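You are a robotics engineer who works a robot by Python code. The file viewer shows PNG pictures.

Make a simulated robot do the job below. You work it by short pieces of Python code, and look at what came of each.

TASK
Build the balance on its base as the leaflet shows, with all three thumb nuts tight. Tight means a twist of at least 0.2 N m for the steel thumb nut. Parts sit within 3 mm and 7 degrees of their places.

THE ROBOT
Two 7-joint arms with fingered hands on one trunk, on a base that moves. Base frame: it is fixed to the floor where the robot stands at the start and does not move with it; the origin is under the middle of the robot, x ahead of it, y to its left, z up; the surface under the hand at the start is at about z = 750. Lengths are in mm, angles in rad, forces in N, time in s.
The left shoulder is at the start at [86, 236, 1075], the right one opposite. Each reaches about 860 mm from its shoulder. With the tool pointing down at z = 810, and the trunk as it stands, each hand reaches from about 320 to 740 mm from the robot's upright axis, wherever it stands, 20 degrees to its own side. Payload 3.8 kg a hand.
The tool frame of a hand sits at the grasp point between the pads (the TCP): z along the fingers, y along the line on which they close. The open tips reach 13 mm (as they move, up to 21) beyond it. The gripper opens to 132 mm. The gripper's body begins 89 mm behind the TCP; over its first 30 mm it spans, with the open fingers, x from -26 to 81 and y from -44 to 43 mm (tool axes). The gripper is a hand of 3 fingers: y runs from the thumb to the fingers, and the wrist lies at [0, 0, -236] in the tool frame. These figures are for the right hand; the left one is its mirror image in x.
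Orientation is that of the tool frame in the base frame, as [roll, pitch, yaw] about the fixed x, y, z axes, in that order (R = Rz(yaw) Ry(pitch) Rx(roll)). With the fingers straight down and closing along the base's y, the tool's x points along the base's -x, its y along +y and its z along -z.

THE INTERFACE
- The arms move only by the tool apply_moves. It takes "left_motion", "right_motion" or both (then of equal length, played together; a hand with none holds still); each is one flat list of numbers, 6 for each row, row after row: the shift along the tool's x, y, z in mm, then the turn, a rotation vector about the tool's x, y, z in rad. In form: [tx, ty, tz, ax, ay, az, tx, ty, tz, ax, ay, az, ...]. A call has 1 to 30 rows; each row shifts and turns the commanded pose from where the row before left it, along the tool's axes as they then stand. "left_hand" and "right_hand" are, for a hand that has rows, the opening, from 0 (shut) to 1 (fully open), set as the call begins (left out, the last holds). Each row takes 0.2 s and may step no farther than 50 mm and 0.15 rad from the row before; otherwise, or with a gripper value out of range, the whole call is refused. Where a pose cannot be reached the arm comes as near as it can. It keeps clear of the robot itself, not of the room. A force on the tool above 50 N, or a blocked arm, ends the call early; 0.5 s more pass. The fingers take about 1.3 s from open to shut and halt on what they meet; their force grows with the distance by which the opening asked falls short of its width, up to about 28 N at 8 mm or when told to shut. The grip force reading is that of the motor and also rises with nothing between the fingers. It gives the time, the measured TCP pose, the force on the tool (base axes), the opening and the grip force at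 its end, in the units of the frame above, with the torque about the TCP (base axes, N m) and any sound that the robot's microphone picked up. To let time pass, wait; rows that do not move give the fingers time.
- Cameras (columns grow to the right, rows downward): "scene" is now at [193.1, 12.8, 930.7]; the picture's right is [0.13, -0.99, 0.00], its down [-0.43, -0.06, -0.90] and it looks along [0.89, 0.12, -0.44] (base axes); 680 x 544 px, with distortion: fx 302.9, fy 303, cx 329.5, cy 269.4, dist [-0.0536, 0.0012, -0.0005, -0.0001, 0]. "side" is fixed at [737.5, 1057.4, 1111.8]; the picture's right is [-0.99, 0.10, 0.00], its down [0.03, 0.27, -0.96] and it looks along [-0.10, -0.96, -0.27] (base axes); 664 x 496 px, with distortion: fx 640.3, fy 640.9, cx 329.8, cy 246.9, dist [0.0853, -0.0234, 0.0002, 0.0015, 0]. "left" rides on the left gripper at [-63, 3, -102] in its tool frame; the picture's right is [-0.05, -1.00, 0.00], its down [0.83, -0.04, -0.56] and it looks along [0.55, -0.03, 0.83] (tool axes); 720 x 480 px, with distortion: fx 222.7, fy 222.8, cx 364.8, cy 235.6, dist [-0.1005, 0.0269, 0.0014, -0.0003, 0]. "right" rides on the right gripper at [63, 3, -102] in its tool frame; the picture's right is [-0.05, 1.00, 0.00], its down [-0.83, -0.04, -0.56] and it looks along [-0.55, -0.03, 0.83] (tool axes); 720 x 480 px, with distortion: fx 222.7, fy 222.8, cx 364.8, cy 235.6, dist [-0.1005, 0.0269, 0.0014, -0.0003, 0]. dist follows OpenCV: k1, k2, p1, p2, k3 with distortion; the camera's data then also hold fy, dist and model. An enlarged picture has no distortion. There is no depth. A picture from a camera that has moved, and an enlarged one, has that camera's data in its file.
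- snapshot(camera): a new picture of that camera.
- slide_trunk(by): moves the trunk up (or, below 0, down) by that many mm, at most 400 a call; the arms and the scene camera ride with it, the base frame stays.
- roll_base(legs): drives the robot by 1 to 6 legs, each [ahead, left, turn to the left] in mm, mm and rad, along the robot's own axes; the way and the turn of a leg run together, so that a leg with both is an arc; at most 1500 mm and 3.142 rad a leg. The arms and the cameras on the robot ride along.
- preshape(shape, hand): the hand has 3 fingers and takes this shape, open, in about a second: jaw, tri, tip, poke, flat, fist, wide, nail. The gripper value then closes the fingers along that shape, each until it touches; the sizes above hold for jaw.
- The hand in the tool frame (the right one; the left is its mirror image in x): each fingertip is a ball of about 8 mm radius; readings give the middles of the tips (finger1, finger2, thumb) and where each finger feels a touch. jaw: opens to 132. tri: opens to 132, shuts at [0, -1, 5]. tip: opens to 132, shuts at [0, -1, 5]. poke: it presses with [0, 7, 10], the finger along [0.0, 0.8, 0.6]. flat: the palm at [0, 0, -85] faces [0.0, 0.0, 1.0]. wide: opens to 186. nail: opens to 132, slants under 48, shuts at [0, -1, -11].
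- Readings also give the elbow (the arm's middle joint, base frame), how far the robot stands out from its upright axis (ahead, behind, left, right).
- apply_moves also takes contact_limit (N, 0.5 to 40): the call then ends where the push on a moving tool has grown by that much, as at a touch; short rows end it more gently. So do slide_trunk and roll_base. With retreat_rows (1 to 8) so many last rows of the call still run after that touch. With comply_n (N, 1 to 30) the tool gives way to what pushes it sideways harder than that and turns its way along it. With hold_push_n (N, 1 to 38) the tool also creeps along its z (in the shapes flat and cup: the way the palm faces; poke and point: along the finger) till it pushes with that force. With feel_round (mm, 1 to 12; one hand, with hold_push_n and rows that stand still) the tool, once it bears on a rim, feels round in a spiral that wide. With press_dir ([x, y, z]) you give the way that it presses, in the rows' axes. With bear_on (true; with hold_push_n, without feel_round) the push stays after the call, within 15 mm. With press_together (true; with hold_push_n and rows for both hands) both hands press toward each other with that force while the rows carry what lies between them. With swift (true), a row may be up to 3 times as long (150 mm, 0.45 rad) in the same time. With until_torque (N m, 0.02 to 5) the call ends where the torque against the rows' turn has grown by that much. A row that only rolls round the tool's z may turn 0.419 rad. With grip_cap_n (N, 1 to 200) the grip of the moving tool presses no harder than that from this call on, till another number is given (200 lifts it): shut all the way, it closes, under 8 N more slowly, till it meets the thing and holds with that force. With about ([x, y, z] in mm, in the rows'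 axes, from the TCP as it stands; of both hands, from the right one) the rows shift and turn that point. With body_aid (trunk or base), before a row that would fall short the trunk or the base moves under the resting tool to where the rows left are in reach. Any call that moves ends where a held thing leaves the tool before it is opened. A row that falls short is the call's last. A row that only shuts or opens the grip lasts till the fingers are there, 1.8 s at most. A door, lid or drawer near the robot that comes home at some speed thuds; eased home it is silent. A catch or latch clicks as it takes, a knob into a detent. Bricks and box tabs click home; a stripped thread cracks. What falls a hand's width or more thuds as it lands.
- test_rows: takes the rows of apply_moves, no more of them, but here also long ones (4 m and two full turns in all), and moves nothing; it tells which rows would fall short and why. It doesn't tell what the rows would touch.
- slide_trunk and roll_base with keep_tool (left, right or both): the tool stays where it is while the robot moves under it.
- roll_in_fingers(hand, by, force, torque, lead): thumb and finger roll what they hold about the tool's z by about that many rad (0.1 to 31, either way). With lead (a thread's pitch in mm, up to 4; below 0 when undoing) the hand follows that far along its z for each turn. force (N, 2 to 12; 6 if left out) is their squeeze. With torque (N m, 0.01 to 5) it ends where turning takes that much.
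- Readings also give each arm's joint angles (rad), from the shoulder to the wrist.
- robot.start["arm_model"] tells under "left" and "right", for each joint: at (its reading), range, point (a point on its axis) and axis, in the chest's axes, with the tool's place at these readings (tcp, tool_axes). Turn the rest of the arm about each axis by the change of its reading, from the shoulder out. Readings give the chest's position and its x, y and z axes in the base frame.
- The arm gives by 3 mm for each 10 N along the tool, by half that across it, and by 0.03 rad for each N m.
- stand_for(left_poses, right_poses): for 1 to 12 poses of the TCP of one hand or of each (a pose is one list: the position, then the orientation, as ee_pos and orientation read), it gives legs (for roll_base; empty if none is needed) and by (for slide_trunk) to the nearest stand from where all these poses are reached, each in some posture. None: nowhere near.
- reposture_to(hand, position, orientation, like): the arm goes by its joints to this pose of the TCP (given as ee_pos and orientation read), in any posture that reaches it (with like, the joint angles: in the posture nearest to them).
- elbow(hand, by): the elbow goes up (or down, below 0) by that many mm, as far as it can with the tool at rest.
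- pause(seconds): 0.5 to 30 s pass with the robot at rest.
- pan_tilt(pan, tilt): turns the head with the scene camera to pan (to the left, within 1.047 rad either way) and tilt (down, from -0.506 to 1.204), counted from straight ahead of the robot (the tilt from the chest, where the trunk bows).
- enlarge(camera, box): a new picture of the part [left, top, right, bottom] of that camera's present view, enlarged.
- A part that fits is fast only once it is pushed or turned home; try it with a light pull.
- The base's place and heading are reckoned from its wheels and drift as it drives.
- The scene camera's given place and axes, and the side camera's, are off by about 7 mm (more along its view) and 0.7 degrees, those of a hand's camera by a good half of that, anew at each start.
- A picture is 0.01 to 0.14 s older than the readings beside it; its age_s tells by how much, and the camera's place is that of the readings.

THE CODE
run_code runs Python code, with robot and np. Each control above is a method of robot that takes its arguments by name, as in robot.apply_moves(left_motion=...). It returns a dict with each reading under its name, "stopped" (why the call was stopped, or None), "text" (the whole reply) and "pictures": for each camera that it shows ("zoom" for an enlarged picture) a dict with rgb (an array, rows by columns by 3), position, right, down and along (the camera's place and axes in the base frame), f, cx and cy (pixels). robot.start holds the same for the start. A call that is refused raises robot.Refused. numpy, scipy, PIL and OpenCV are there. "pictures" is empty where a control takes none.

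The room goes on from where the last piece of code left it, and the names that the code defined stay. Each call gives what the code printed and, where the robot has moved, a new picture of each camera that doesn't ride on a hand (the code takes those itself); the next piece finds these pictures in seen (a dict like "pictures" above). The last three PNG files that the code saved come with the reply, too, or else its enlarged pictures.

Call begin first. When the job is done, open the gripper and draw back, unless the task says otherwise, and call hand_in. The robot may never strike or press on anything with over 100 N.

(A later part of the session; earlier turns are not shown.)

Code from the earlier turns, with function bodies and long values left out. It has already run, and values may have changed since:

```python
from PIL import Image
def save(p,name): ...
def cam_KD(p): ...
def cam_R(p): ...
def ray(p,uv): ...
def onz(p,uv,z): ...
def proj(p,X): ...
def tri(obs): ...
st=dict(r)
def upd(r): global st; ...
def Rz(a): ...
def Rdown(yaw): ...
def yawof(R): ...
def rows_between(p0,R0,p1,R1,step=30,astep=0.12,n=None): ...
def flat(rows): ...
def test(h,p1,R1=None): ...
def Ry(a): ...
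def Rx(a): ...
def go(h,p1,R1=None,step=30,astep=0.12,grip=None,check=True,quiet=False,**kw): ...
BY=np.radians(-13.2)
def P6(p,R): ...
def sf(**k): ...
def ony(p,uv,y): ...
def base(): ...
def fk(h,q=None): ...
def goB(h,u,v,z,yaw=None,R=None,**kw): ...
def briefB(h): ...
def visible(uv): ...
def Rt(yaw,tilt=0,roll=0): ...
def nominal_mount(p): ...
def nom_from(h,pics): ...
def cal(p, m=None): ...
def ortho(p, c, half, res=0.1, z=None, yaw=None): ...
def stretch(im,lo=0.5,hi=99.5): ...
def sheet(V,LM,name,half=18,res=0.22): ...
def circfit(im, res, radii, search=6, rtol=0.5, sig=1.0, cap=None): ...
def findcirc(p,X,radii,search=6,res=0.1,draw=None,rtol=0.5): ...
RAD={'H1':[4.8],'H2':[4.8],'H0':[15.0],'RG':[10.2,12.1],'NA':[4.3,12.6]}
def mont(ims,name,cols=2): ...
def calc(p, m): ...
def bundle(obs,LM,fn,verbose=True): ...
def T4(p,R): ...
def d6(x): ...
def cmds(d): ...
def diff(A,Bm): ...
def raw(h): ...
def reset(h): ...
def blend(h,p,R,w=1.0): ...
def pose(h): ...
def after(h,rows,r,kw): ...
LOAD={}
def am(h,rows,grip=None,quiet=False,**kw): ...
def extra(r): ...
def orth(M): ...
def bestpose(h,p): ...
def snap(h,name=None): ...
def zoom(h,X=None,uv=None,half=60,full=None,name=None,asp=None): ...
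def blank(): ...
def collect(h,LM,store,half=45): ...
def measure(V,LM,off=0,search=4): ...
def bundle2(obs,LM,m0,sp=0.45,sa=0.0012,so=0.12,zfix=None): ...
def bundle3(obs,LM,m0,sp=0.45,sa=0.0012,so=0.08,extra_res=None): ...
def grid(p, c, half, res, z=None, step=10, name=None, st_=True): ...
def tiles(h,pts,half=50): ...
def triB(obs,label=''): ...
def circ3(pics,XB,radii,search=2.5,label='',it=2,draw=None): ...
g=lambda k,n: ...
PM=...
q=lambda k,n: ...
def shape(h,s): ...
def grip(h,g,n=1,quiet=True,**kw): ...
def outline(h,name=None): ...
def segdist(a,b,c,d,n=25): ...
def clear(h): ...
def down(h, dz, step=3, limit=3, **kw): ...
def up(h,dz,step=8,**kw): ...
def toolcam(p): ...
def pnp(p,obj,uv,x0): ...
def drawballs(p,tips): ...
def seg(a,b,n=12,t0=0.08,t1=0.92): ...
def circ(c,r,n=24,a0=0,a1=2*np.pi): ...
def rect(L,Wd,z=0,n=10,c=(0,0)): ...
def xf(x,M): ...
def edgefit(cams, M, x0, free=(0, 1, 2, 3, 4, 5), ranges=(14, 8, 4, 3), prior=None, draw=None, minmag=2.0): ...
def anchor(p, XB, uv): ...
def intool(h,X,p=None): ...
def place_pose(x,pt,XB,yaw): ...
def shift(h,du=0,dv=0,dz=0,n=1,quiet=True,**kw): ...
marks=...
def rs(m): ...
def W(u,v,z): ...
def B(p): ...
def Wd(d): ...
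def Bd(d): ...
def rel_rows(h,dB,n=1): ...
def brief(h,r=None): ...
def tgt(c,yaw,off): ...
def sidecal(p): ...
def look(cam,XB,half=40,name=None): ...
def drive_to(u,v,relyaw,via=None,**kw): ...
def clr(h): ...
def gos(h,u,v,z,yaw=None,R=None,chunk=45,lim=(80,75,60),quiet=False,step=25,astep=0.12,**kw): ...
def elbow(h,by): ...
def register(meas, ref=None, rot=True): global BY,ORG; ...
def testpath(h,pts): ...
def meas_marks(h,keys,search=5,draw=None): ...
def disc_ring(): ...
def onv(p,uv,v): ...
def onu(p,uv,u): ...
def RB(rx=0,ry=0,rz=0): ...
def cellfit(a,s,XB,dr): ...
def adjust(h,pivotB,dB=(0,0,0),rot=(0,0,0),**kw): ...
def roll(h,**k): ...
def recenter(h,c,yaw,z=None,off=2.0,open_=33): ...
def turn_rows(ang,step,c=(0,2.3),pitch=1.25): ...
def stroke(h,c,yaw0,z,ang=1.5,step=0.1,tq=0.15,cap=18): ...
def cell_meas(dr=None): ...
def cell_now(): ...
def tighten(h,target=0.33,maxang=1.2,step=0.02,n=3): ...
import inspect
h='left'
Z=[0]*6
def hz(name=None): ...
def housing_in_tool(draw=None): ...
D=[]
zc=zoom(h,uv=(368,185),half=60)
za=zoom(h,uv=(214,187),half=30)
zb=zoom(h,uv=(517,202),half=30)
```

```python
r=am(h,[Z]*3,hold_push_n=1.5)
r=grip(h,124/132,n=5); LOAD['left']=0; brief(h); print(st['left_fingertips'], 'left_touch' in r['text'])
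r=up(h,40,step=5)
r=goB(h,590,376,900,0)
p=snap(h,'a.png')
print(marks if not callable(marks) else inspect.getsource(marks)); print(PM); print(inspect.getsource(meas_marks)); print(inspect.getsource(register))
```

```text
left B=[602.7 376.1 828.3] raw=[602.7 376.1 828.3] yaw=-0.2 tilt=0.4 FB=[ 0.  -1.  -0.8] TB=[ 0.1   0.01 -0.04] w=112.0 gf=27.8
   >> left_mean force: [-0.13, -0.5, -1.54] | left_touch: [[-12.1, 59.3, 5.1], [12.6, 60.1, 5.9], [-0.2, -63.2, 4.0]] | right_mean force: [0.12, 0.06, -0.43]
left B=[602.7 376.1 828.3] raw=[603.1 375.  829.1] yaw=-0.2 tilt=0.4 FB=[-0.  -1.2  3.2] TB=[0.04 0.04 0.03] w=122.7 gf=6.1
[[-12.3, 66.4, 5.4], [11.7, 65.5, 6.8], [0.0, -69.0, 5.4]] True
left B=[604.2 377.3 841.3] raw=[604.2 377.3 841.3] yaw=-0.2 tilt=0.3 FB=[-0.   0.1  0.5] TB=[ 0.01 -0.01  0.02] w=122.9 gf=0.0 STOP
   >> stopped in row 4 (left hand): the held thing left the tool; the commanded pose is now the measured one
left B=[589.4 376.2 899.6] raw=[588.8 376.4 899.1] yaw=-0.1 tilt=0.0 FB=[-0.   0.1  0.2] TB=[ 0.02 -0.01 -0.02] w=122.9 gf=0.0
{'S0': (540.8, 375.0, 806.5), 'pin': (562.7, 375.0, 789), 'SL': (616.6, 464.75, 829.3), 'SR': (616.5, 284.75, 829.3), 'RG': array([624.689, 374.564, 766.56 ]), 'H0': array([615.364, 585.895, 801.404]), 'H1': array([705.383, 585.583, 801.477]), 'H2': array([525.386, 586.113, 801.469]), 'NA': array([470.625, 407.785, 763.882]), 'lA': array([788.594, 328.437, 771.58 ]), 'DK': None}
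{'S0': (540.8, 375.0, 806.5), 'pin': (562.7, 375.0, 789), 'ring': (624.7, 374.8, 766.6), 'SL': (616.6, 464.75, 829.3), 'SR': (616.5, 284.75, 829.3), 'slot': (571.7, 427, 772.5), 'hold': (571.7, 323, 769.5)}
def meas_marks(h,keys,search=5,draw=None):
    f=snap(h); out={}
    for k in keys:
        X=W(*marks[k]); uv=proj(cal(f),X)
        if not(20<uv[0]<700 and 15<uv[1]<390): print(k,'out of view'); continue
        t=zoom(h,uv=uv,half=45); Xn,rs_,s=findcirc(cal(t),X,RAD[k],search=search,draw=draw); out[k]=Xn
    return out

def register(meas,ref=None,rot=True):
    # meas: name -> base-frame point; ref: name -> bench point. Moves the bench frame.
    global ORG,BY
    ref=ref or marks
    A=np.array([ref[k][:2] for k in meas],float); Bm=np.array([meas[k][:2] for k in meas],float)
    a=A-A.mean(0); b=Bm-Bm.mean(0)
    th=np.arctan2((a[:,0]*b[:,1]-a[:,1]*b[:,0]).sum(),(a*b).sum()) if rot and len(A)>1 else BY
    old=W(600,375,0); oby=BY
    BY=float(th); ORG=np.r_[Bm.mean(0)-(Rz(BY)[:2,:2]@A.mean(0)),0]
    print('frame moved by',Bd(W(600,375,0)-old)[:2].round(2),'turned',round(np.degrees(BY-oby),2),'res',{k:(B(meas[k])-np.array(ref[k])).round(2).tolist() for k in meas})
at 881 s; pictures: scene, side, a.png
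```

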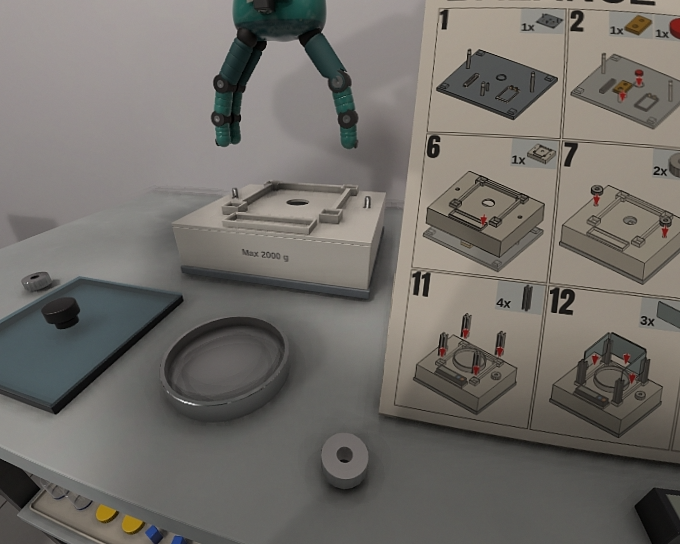

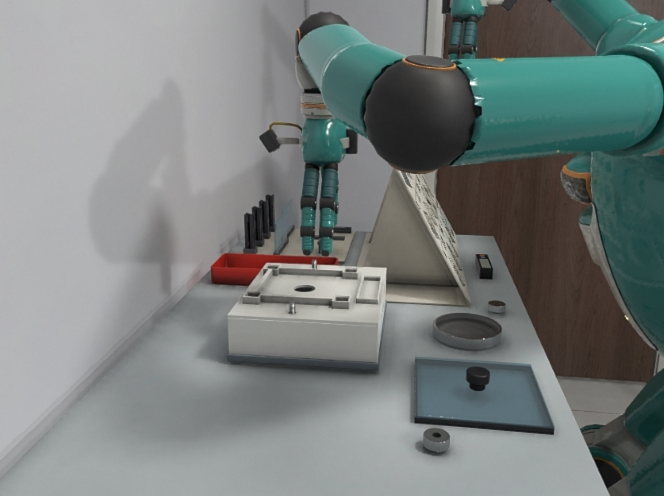

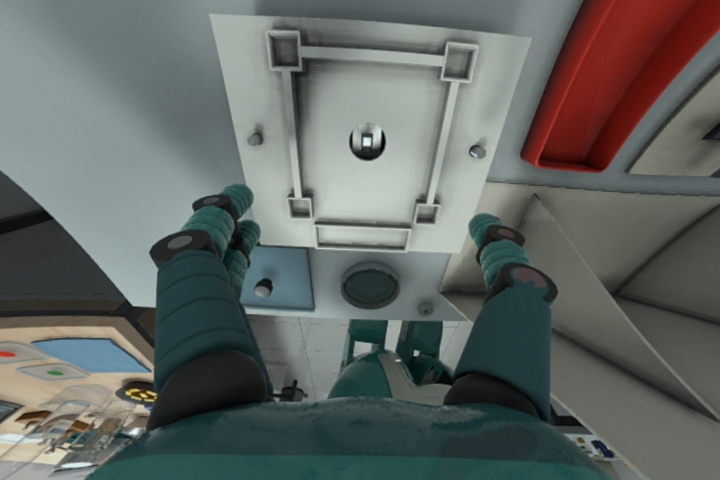

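```python
s=look('side',(610,475,790),100); s2=look('scene',(560,375,790),120)
mont([s['rgb'],s2['rgb']],'a.png',2)
D=[]
marks['HB']=(616.6,374.75,815.0); RAD['HB']=[15]
m=meas_marks(h,['SL','SR','HB'],draw=D); print({k:B(v).round(2) for k,v in m.items()})
print(RAD)
r=grip(h,0.3,n=1); r=shape(h,'tip'); r=grip(h,40/132,n=3)
r=gos(h,444,630,900,0)
r=gos(h,444,630,830,0)
p=snap(h,'b.png')
mont(D,'c.png',3)
```

```text
{'SL': array([617.83, 464.45, 829.3 ]), 'SR': array([617.31, 284.44, 829.3 ]), 'HB': array([617.36, 374.95, 815.  ])}
{'H1': [4.83], 'H2': [4.83], 'H0': [15.0], 'RG': [10.3, 12.0], 'NA': [4.35, 12.5], 'NC': [4.3, 12.6], 'S0': [3.0], 'SL': [3.0], 'SR': [3.0], 'HB': [15]}
left B=[444.  629.9 899.9] raw=[443.9 629.3 898.9] yaw=-0.0 tilt=0.2 FB=[-0.1 -0.1  0.7] TB=[-0.03  0.01  0.01] w=40.3 gf=0.1
   min clearance [378. 215. 179.] now [386. 417. 400.] elbow [ 193.  697. 1284.]
left B=[444.  630.  829.9] raw=[444.  630.3 829.1] yaw=-0.0 tilt=0.1 FB=[0.3 0.1 0.7] TB=[-0.    0.01  0.01] w=40.3 gf=0.1
   min clearance [387. 403. 400.] now [388. 403. 400.] elbow [ 236.  711. 1265.]
at 894 s; pictures: scene, side, a.png, b.png, c.png
```

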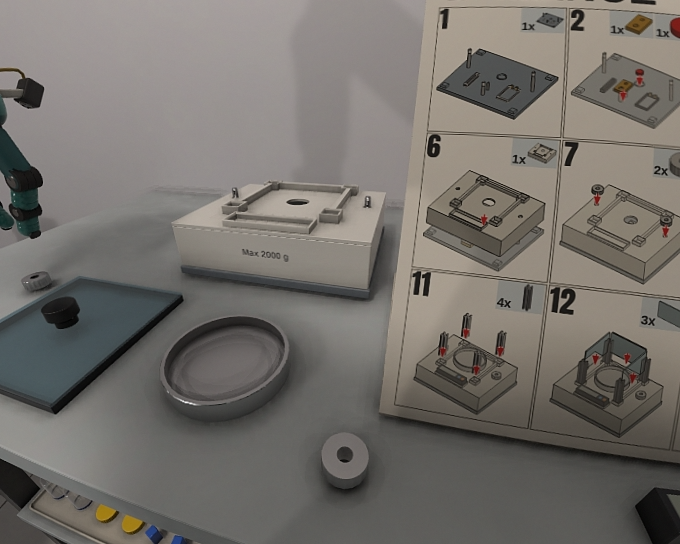

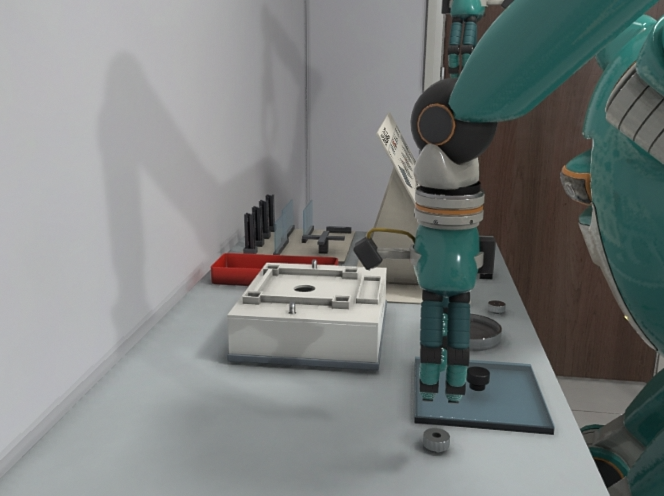

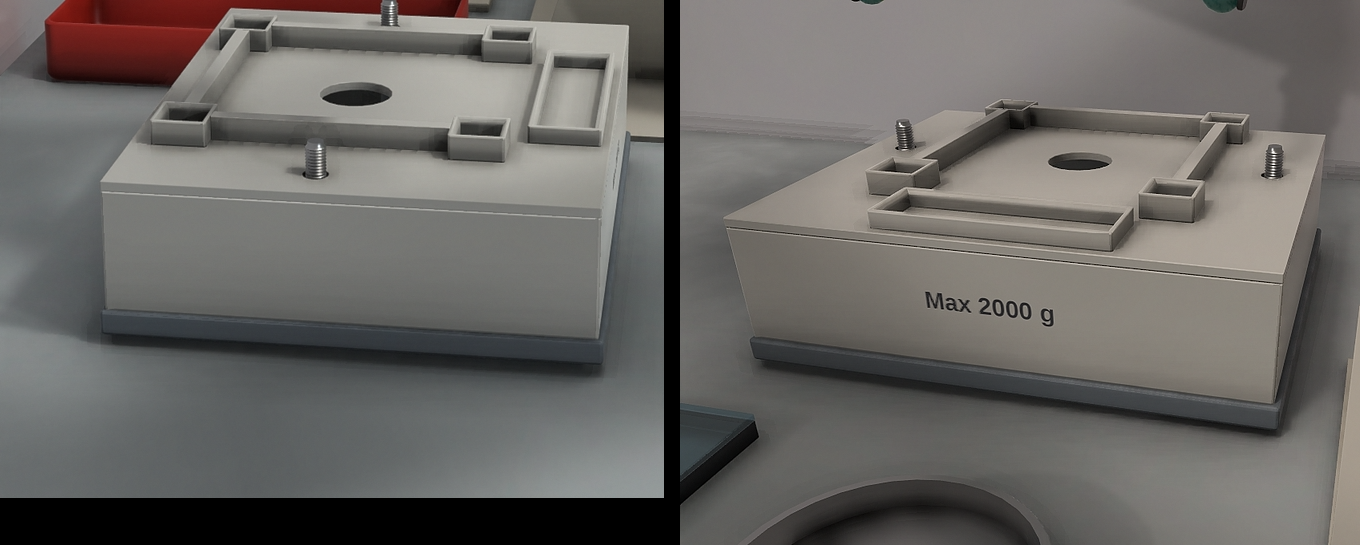

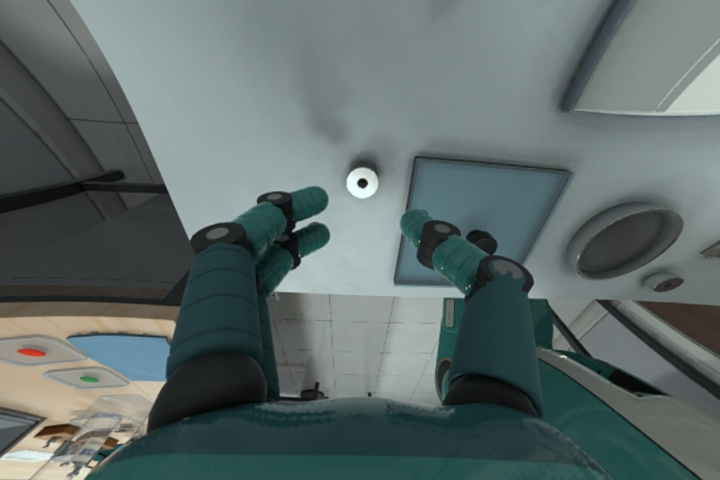

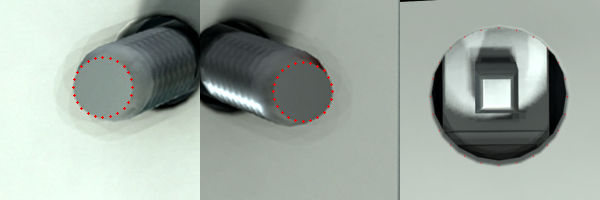

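```python
def nutpos(h,c,z=763.9,search=6,draw=None):
    X=W(c[0],c[1],z); t=zoom(h,X=X,half=45)
    Xn,rs,s=findcirc(cal(t),X,[4.35,12.5],search=search,draw=draw); print('nut',B(Xn).round(2),np.round(rs,2)); return B(Xn)
D=[]
c1=nutpos(h,(444,630),draw=D)
r=gos(h,c1[0],c1[1],800,90)
c2=nutpos(h,c1,draw=D)
t=tgt(c2,90,(0,1.3))
r=goB(h,t[0],t[1],782,90,step=6)
c3=nutpos(h,c2,draw=D,search=3)
print(st['left_fingertips'])
mont(D,'a.png',3)
s=look('side',(444,630,775),45,'b.png')
```

```text
nut [443.82 631.09 763.9 ] [ 4.36 12.6 ]
left B=[443.9 631.  799.9] raw=[445.5 630.5 799.2] yaw=90.0 tilt=0.2 FB=[-0.4 -0.5 -0.2] TB=[ 0.04  0.01 -0.01] w=40.3 gf=0.0
   min clearance [389. 401. 400.] now [392. 402. 401.] elbow [ 266.  706. 1263.]
nut [443.97 630.89 763.9 ] [ 4.39 12.65]
left B=[445.2 630.8 782. ] raw=[444.2 630.1 781.4] yaw=90.0 tilt=0.2 FB=[0.1 0.2 0. ] TB=[ 0.   -0.02  0.03] w=40.3 gf=0.1
nut [442.8  631.07 763.9 ] [ 4.37 12.6 ]
[[-12.1, 28.2, 5.1], [11.8, 27.9, 6.3], [0.5, -29.0, 3.6]]
at 899 s; pictures: scene, side, a.png, b.png
```

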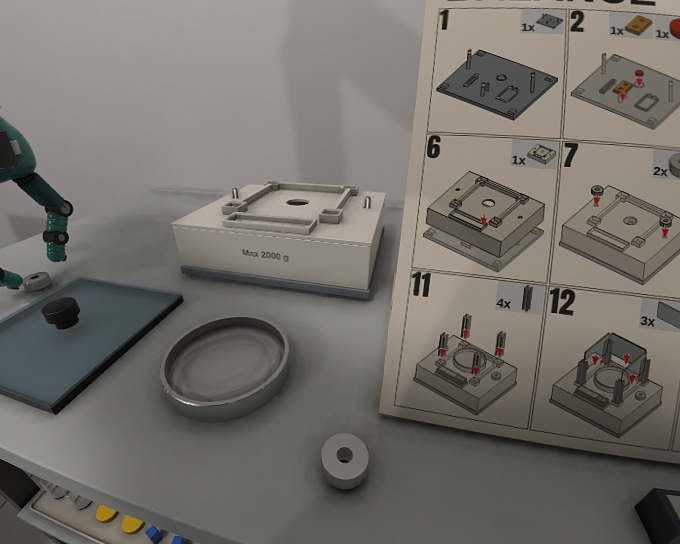

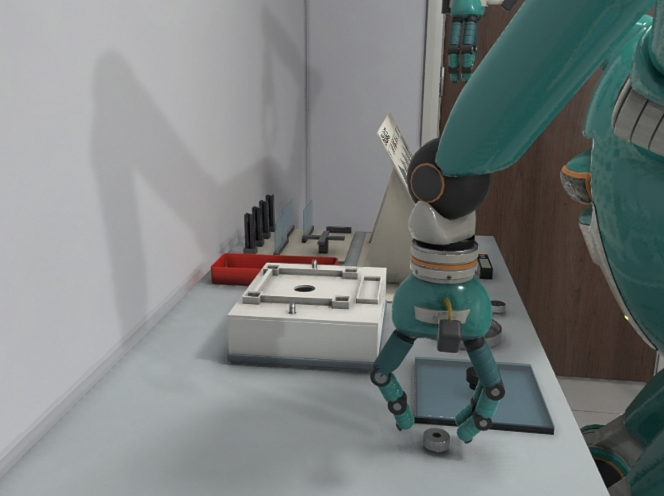

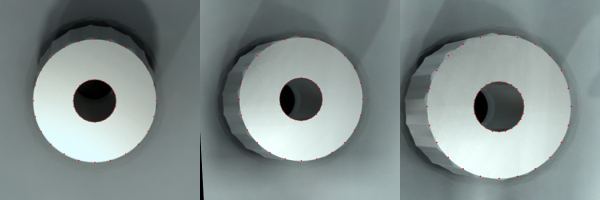

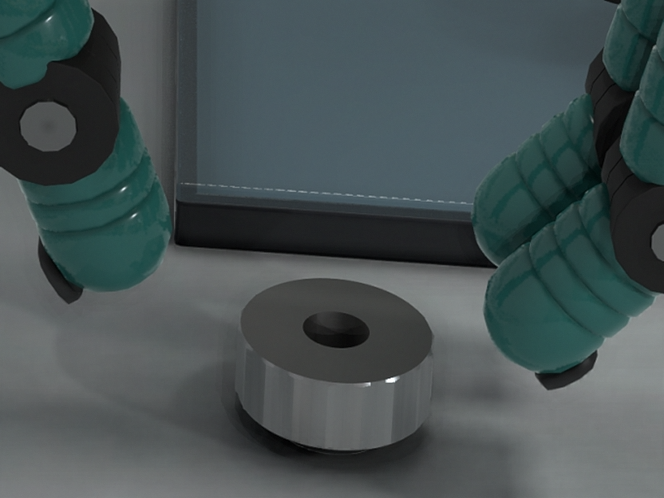

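```python
r=grip(h,36/132,n=2)
r=down(h,17,step=3,limit=3)
r=grip(h,0,n=6,grip_cap_n=10); brief(h); print(st['left_fingertips'],st.get('left_touch'))
r=up(h,30,step=6)
def nut_in_tool(h,zt=1.2,draw=None):
    p,R=pose(h); X=p+R@np.array([0,2.3,zt]); t=zoom(h,X=X,half=60)
    X=t['tcp'][0]+t['tcp'][1]@np.array([0,2.3,zt])
    Xn,rs,s=findcirc(cal(t),X,[4.35,12.55],search=3,draw=draw,rtol=0.6); o=intool(h,Xn,t); print('nut in tool',o.round(2),np.round(rs,2)); return o,t
D=[]; o,t=nut_in_tool(h,draw=D)
pp=B(pose(h)[0]); s=look('side',(pp[0],pp[1],pp[2]-5),45)
mont([t['rgb'],s['rgb']],'a.png',2)
```

```text
left B=[445.1 630.3 765. ] raw=[445.1 630.3 765. ] yaw=90.0 tilt=0.2 FB=[0.4 0.2 1.3] TB=[0.05 0.01 0.01] w=35.2 gf=0.1 STOP
   >> left_touch: [[-11.8, 25.7, 15.2], -, -] | stopped in row 6 (left hand): the force on the tool changed by as much as was asked; the commanded pose now lies on the row's line, as far along as the tool got
left B=[445.1 630.3 765. ] raw=[445.2 630.4 764.7] yaw=90.0 tilt=0.2 FB=[-0.1 -0.4 -0.2] TB=[ 0.03 -0.02 -0.01] w=18.7 gf=9.9
[[-12.3, 16.6, 5.1], [12.0, 17.0, 5.2], [0.0, -16.6, 4.3]] [[-8.5, 12.2, 5.2], [7.8, 12.6, 5.4], [0.0, -10.1, 4.4]]
left B=[444.  630.6 795.4] raw=[442.8 630.9 795.8] yaw=90.0 tilt=0.2 FB=[-1.  -0.  -0.5] TB=[ 0.02 -0.04  0.  ] w=18.7 gf=10.1
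   >> left_touch: [[-7.7, 11.8, 5.3], [7.6, 11.8, 4.3], [-0.9, -10.1, 3.8]]
nut in tool [-0.04  2.49  1.2 ] [ 4.44 12.71]
at 906 s; pictures: scene, side, a.png
```

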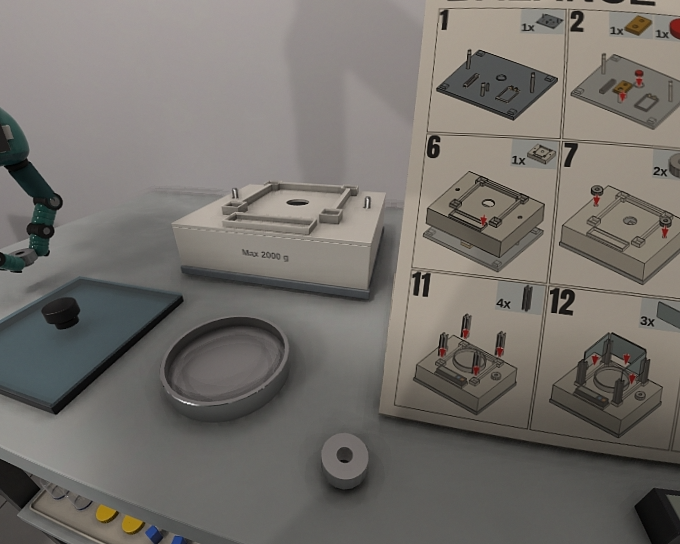

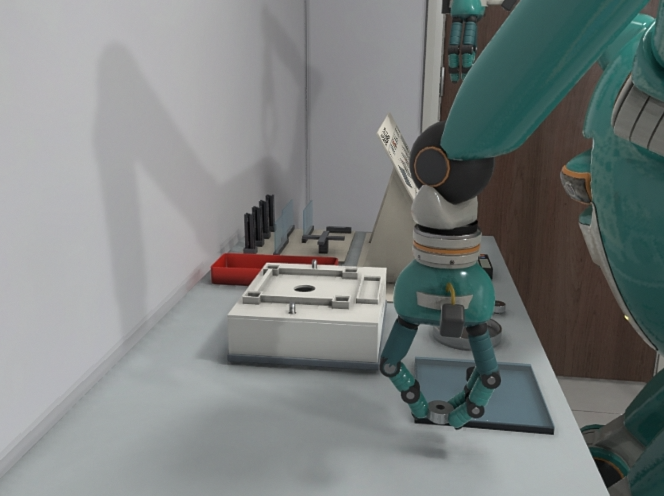

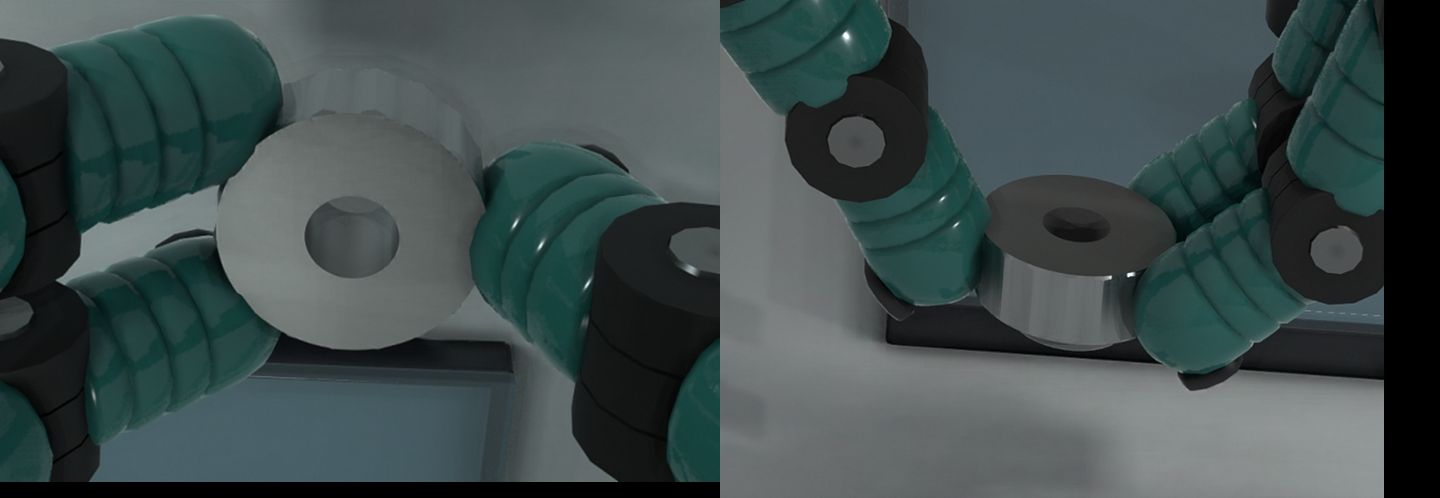

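```python
r=gos(h,470,600,870,90,quiet=True)
SLc=np.array([616.9,464.6])
t=tgt(SLc,110,(-0.3,2.5))
r=gos(h,t[0],t[1],870,110,quiet=True)
r=goB(h,t[0],t[1],848,110,step=6)
D=[]; o,tz=nut_in_tool(h,zt=0.5,draw=D)
s=look('side',(616.6,464.7,832),30); s2=look('scene',(616.6,464.7,832),35)
mont([tz['rgb'],s['rgb'],s2['rgb']],'a.png',2)
```

```text
left B=[619.3 465.1 847.8] raw=[618.8 464.2 846.2] yaw=110.0 tilt=0.2 FB=[-0.2  0.1  0.4] TB=[-0.   -0.03 -0.02] w=18.2 gf=10.1
   >> left_touch: [[-8.0, 12.2, 4.9], [8.5, 12.0, 4.8], [0.1, -10.7, 3.9]]
nut in tool [-0.55  2.15  0.5 ] [ 4.41 12.65]
at 913 s; pictures: scene, side, a.png
```

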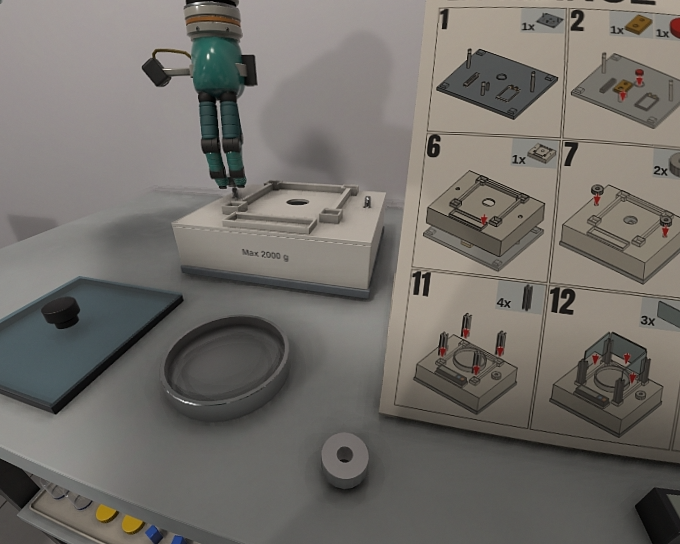

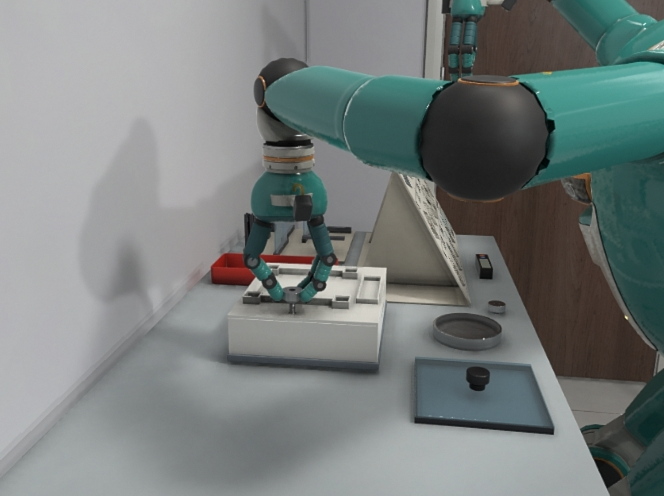

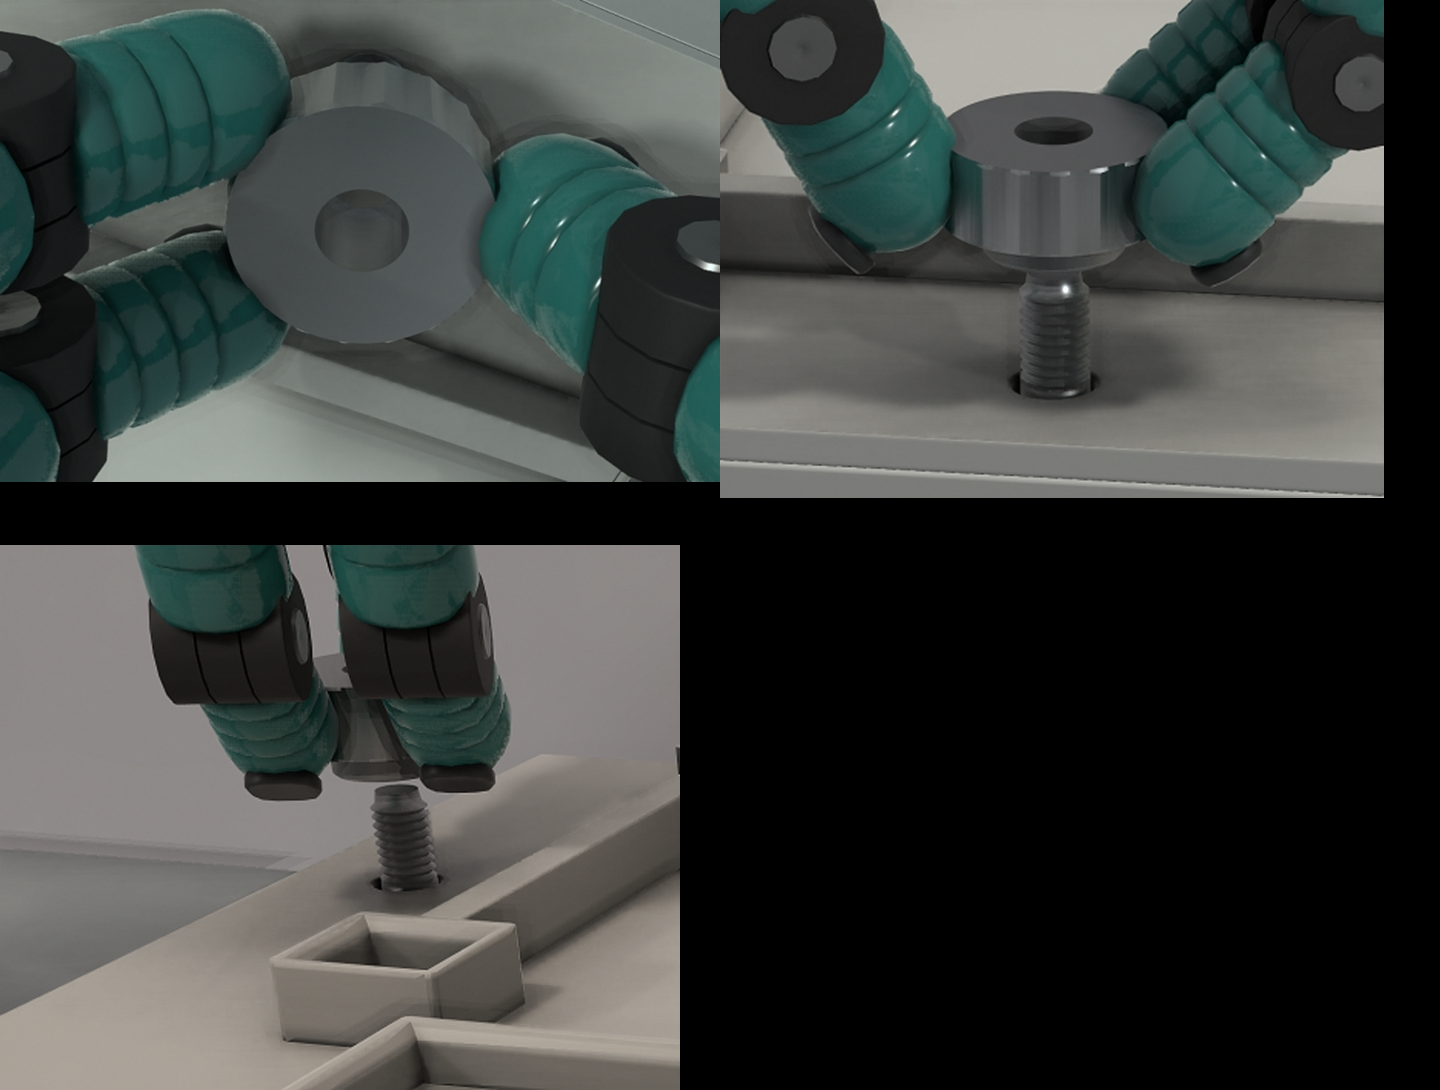

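```python
r=shift(h,0,-0.4,0)
r=down(h,15,step=1,limit=3)
r=am(h,[Z]*3,hold_push_n=2)
D=[]; o,tz=nut_in_tool(h,zt=0.5,draw=D)
s=look('side',(616.6,464.7,826),30)
mont([tz['rgb'],s['rgb']],'a.png',2)
```

```text
left B=[619.7 464.2 834.4] raw=[619.7 464.2 834.4] yaw=109.8 tilt=0.2 FB=[-0.8 -0.3  0.2] TB=[ 0.   -0.01  0.  ] w=17.9 gf=9.9 STOP
   >> left_touch: [[-8.4, 12.7, 5.5], [9.4, 12.1, 4.3], [0.1, -10.3, 4.2]] | stopped in row 14 (left hand): the force on the tool changed by as much as was asked; the commanded pose now lies on the row's line, as far along as the tool got
left B=[619.8 464.3 834.2] raw=[619.8 464.3 834.2] yaw=109.8 tilt=0.2 FB=[-1.2 -0.8  2.1] TB=[-0.03  0.03  0.  ] w=17.9 gf=10.2
   >> left_mean force: [-1.12, -0.31, 0.93] | left_touch: [[-9.4, 11.4, 4.9], [8.2, 12.4, 5.2], [-0.7, -9.9, 3.4]] | right_mean force: [0.03, -0.26, -0.1]
nut in tool [-0.3  2.5  0.5] [ 4.38 12.6 ]
at 917 s; pictures: scene, side, a.png
```

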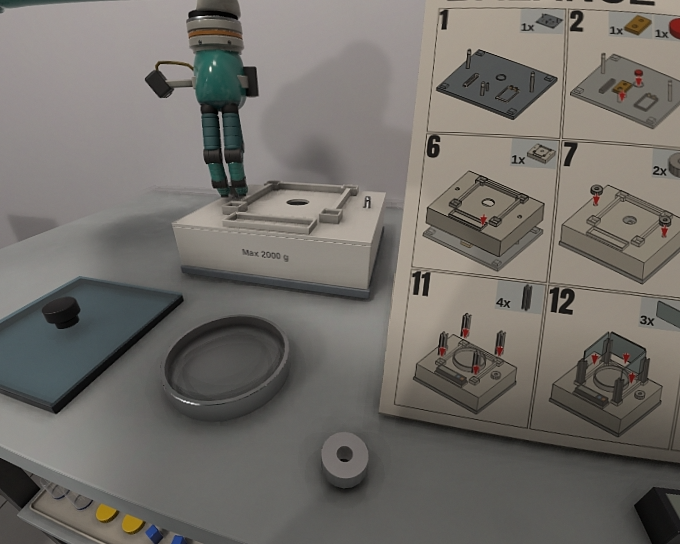

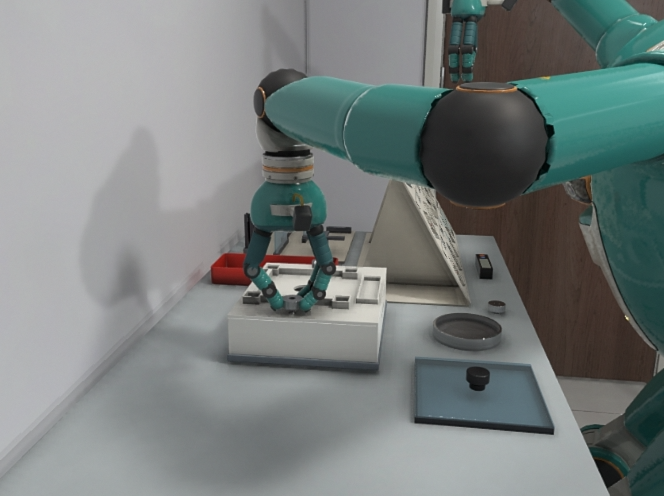

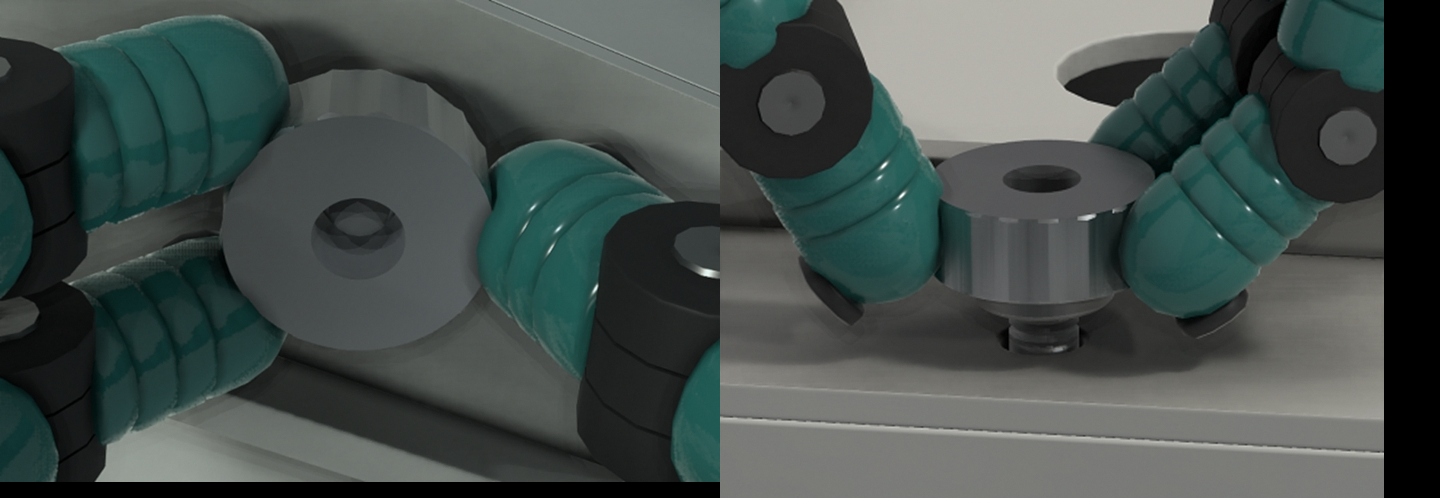

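```python
NUT={'turn':0.0,'z0':834.2}
def nstroke(h,c,yaw0,ang_deg,zmin=830.2,cap=9,tq=0.12,first=False,open_=27,verbose=True):
    z=max(zmin,NUT['z0']+0.5-1.25*NUT['turn']/360)
    if not first:
        grip(h,open_/132,n=2)
        p,R=pose(h); y0=np.degrees(yawof(R)-BY); y0=yaw0+((y0-yaw0+180)%360-180)
        n=int(max(1,np.ceil(abs(yaw0-y0)/8))); rows=[]; pp,RR=p,R; z0=B(p)[2]
        for i in range(1,n+1):
            yy=y0+(yaw0-y0)*i/n; t=tgt(c,yy,(0,1.6)); p1=W(t[0],t[1],z0+(z-z0)*min(1,2*i/n)); R1=Rdown(BY+np.radians(yy))
            rows+=rows_between(pp,RR,p1,R1,n=1); pp,RR=p1,R1
        r=am(h,rows,quiet=True)
        f0=Bd(st[h+'_force']).round(1); tch='T' if h+'_touch' in r['text'] else ''
        r=grip(h,0,n=2,grip_cap_n=cap)
    else: f0=None; tch=''
    w0=st[h+'_grip_width']; ya=np.degrees(yawof(raw(h)[1])-BY)
    r=am(h,turn_rows(np.radians(ang_deg),0.14),quiet=True,until_torque=tq)
    yb=np.degrees(yawof(raw(h)[1])-BY); NUT['turn']+=(ya-yb+180)%360-180
    if verbose: print('turned %.0f'%NUT['turn'],'open F',f0,tch,'w',w0,st[h+'_grip_width'],'gf',st[h+'_grip_force'],'F',Bd(st[h+'_force']).round(1),'Tz',st[h+'_torque'][2],'z %.1f'%B(raw(h)[0])[2],'yaw %.0f'%yb,'STOP' if r['stopped'] else '')
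    if 'heard' in r['text']: extra(r)
    return r
SLc=np.array([616.9,464.3])
r=nstroke(h,SLc,110,64,first=True)
for i in range(4):
    r=nstroke(h,SLc,114,68)
    if r['stopped']: break
print(clear(h))
s=look('side',(616.6,464.7,826),30,'a.png')
```

```text
turned 64 open F None  w 17.9 17.9 gf 10.1 F [-3.3 -1.   1.1] Tz 0.05 z 835.0 yaw 46 
turned 132 open F [-0.1  0.5 -0.3]  w 17.3 16.9 gf 9.2 F [1.5 0.7 0. ] Tz 0.01 z 834.0 yaw 46 
turned 200 open F [ 0.2 -0.7  0.1]  w 16.7 16.7 gf 6.9 F [-0.6  0.2 -0.3] Tz 0.01 z 834.0 yaw 46 
turned 268 open F [-0.5 -0.8 -0.1]  w 19.0 17.6 gf 8.8 F [-0.8  2.3 -0.3] Tz -0.02 z 833.9 yaw 46 
turned 336 open F [0.6 0.6 0.2]  w 18.2 17.7 gf 9.1 F [ 2.7  1.8 -0.3] Tz 0.0 z 834.8 yaw 46 
leaflet top to axes: upper arm 383 forearm 248 hand 242; elbow [ 428.  691. 1050.]
at 947 s; pictures: scene, side, a.png
```

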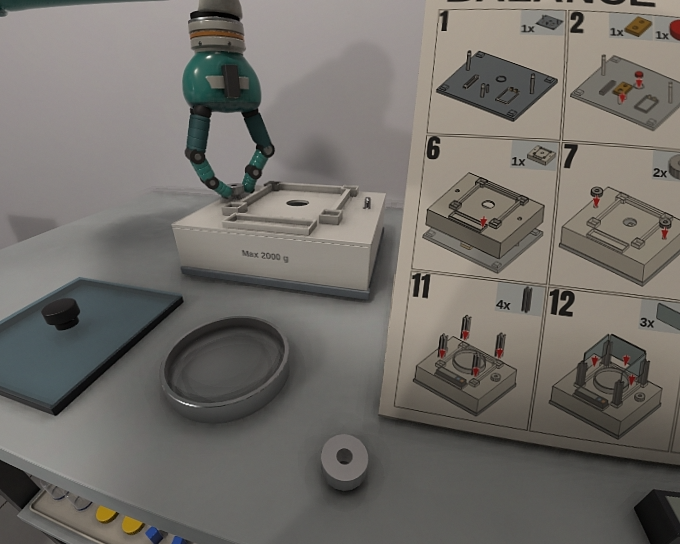

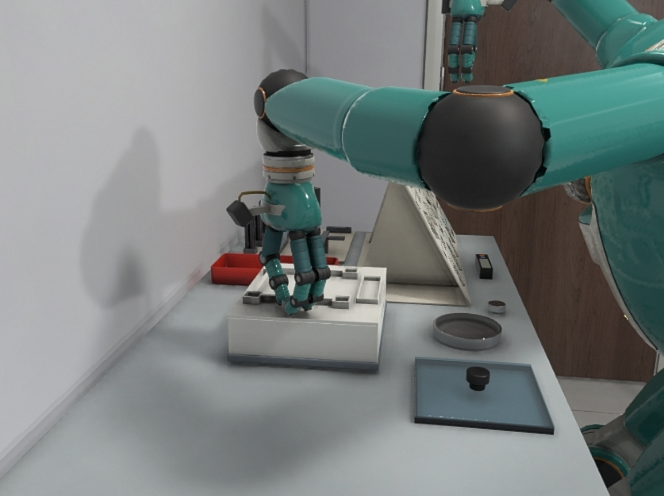

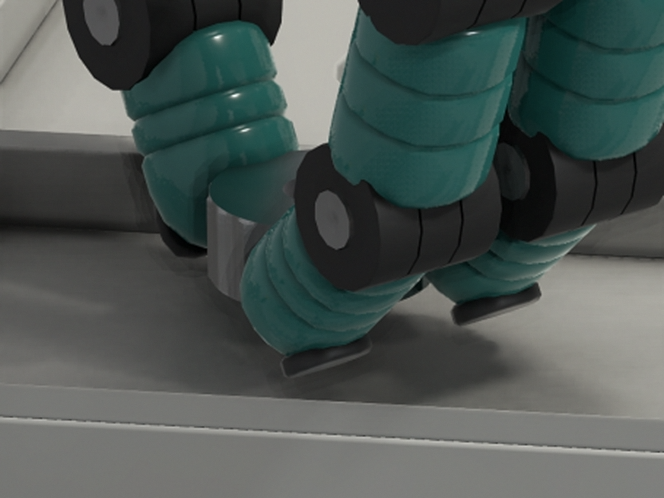

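```python
def nut_height(c,zguess,name=None,half=30,cam='side'):
    s=look(cam,(c[0],c[1],826),half)
    M=np.vstack([circ((0,0,0),12.55,40),circ((0,0,0),4.35,16)])
    dr=[]
    X=W(c[0],c[1],zguess)
    q=dict(s)
    x=edgefit([q],M,[X[0],X[1],X[2],0,0,0],free=(0,2),ranges=(16,8,4),draw=dr)
    print('nut top',B(x[:3]).round(2))
    return B(x[:3]),dr[0]
recenter(h,SLc,105,z=834,off=1.6,open_=28)
n1,im=nut_height(SLc,832.5); Image.fromarray(im).save('a.png')
```

```text
left B=[618.5 464.7 834.1] raw=[618.6 464.8 834.7] yaw=105.0 tilt=0.2 FB=[ 1.1 -0.8 -0.6] TB=[ 0.    0.   -0.01] w=27.4 gf=0.0
edgefit [706.56 310.5  833.58] [0. 0. 0.] med res 0.04 px n 55
nut top [617.14 464.36 833.58]
at 951 s; pictures: scene, side, a.png
```

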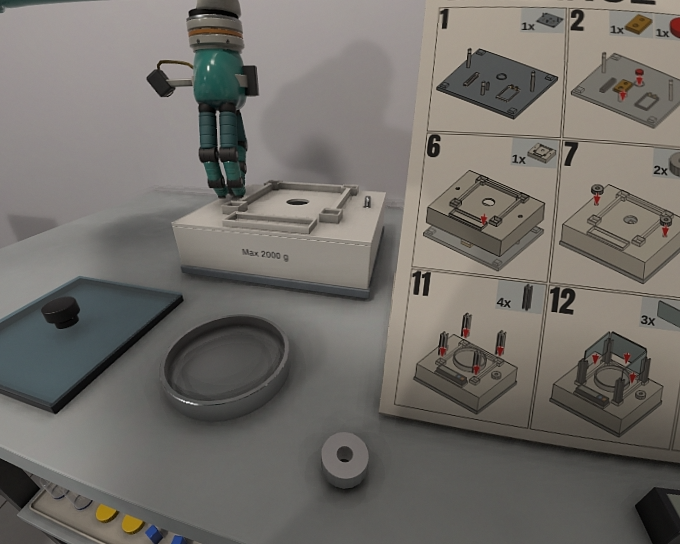

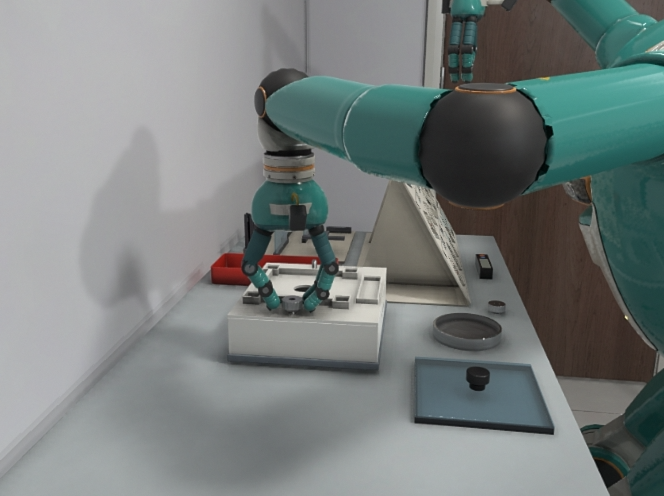

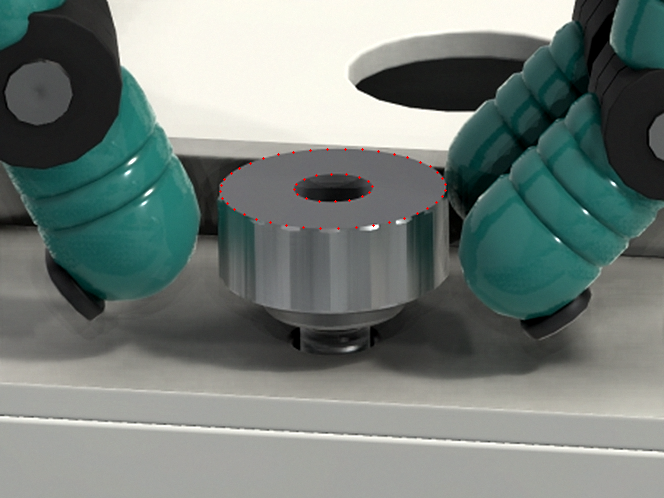

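```python
SLc=np.array([616.8,464.3])
for i in range(20):
    r=nstroke(h,SLc,113,67,tq=0.12)
    if r['stopped'] or abs(st[h+'_torque'][2])>0.1: break
extra(r); print(clear(h))
s=look('side',(616.6,464.7,826),30,'a.png')
```

```text
turned 403 open F [ 0.5  0.2 -0.8]  w 16.4 15.8 gf 9.1 F [2.4 2.1 0.6] Tz -0.01 z 834.0 yaw 46 
turned 471 open F [-0.7  0.2 -0.4]  w 19.1 18.2 gf 9.1 F [-2.8 -0.4 -0.4] Tz 0.04 z 833.1 yaw 46 
turned 538 open F [0.1 0.3 0.4]  w 18.4 17.4 gf 8.7 F [-0.6  0.5  0. ] Tz 0.05 z 832.7 yaw 46 
turned 605 open F [-0.2 -0.3  0.2]  w 16.6 17.3 gf 9.0 F [-4.1 -1.5  0.6] Tz 0.03 z 833.5 yaw 46 
turned 672 open F [ 0.4 -0.5  0.3]  w 18.8 17.2 gf 8.9 F [-1.2  3.2 -0.6] Tz 0.02 z 833.7 yaw 46 
turned 739 open F [ 0.4 -0.1  0.2]  w 19.5 18.5 gf 9.3 F [-4.  -0.7 -0.8] Tz 0.02 z 832.7 yaw 46 
turned 806 open F [ 0.  -0.6 -0.4]  w 15.3 15.9 gf 9.0 F [-1.1  2.8 -0.5] Tz 0.01 z 833.2 yaw 46 
turned 873 open F [-0.5 -1.4  0.5]  w 17.7 17.8 gf 8.9 F [-2.2  0.7 -0.7] Tz 0.01 z 832.3 yaw 46 
turned 940 open F [0.1 0.1 1.1]  w 19.1 18.4 gf 8.8 F [-3.9 -1.   0.1] Tz 0.04 z 833.7 yaw 46 
turned 1007 open F [0.2 0.1 0.4]  w 19.3 17.9 gf 8.3 F [-3.6 -0.9  0.1] Tz -0.01 z 833.8 yaw 46 
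turned 1074 open F [ 0.1 -0.1  0.5]  w 17.5 16.9 gf 7.1 F [-2.7 -0.8 -0.2] Tz 0.03 z 832.9 yaw 46 
turned 1141 open F [-0.1 -0.   0. ]  w 16.9 17.2 gf 9.0 F [-3.1  0.2  0.4] Tz 0.06 z 832.7 yaw 46 
turned 1208 open F [-0.9 -0.7  0.7]  w 17.2 17.5 gf 9.2 F [-4.  -1.7  0.5] Tz 0.01 z 833.2 yaw 46 
turned 1275 open F [ 0.3 -0.2 -0.8]  w 18.2 17.5 gf 8.9 F [-3.5  1.6  0.2] Tz 0.03 z 832.5 yaw 46 
  (pose filter reset: off by 4.7 mm 0.007 rad)
turned 1342 open F [0.1 0.2 0.6]  w 19.9 18.7 gf 9.6 F [1.8 3.  0.2] Tz 0.02 z 831.4 yaw 46 
turned 1409 open F [-0.3  1.2  2.3] T w 17.9 18.9 gf 9.1 F [2.2 3.4 2.8] Tz 0.09 z 829.5 yaw 46 
turned 1476 open F [-0.1 -0.2  1.5] T w 19.4 18.4 gf 9.1 F [3.2 0.1 0.2] Tz 0.05 z 829.5 yaw 46 
turned 1543 open F [ 0.3 -0.   0.1]  w 20.4 18.7 gf 8.3 F [-0.7  1.4 -0.1] Tz 0.11 z 829.8 yaw 46 
   >> left_touch: [[-8.8, 11.1, 4.7], [7.2, 9.4, 5.0], [0.7, -10.6, 4.5]]
leaflet top to axes: upper arm 385 forearm 245 hand 240; elbow [ 425.  691. 1050.]
at 1073 s; pictures: scene, side, a.png
```

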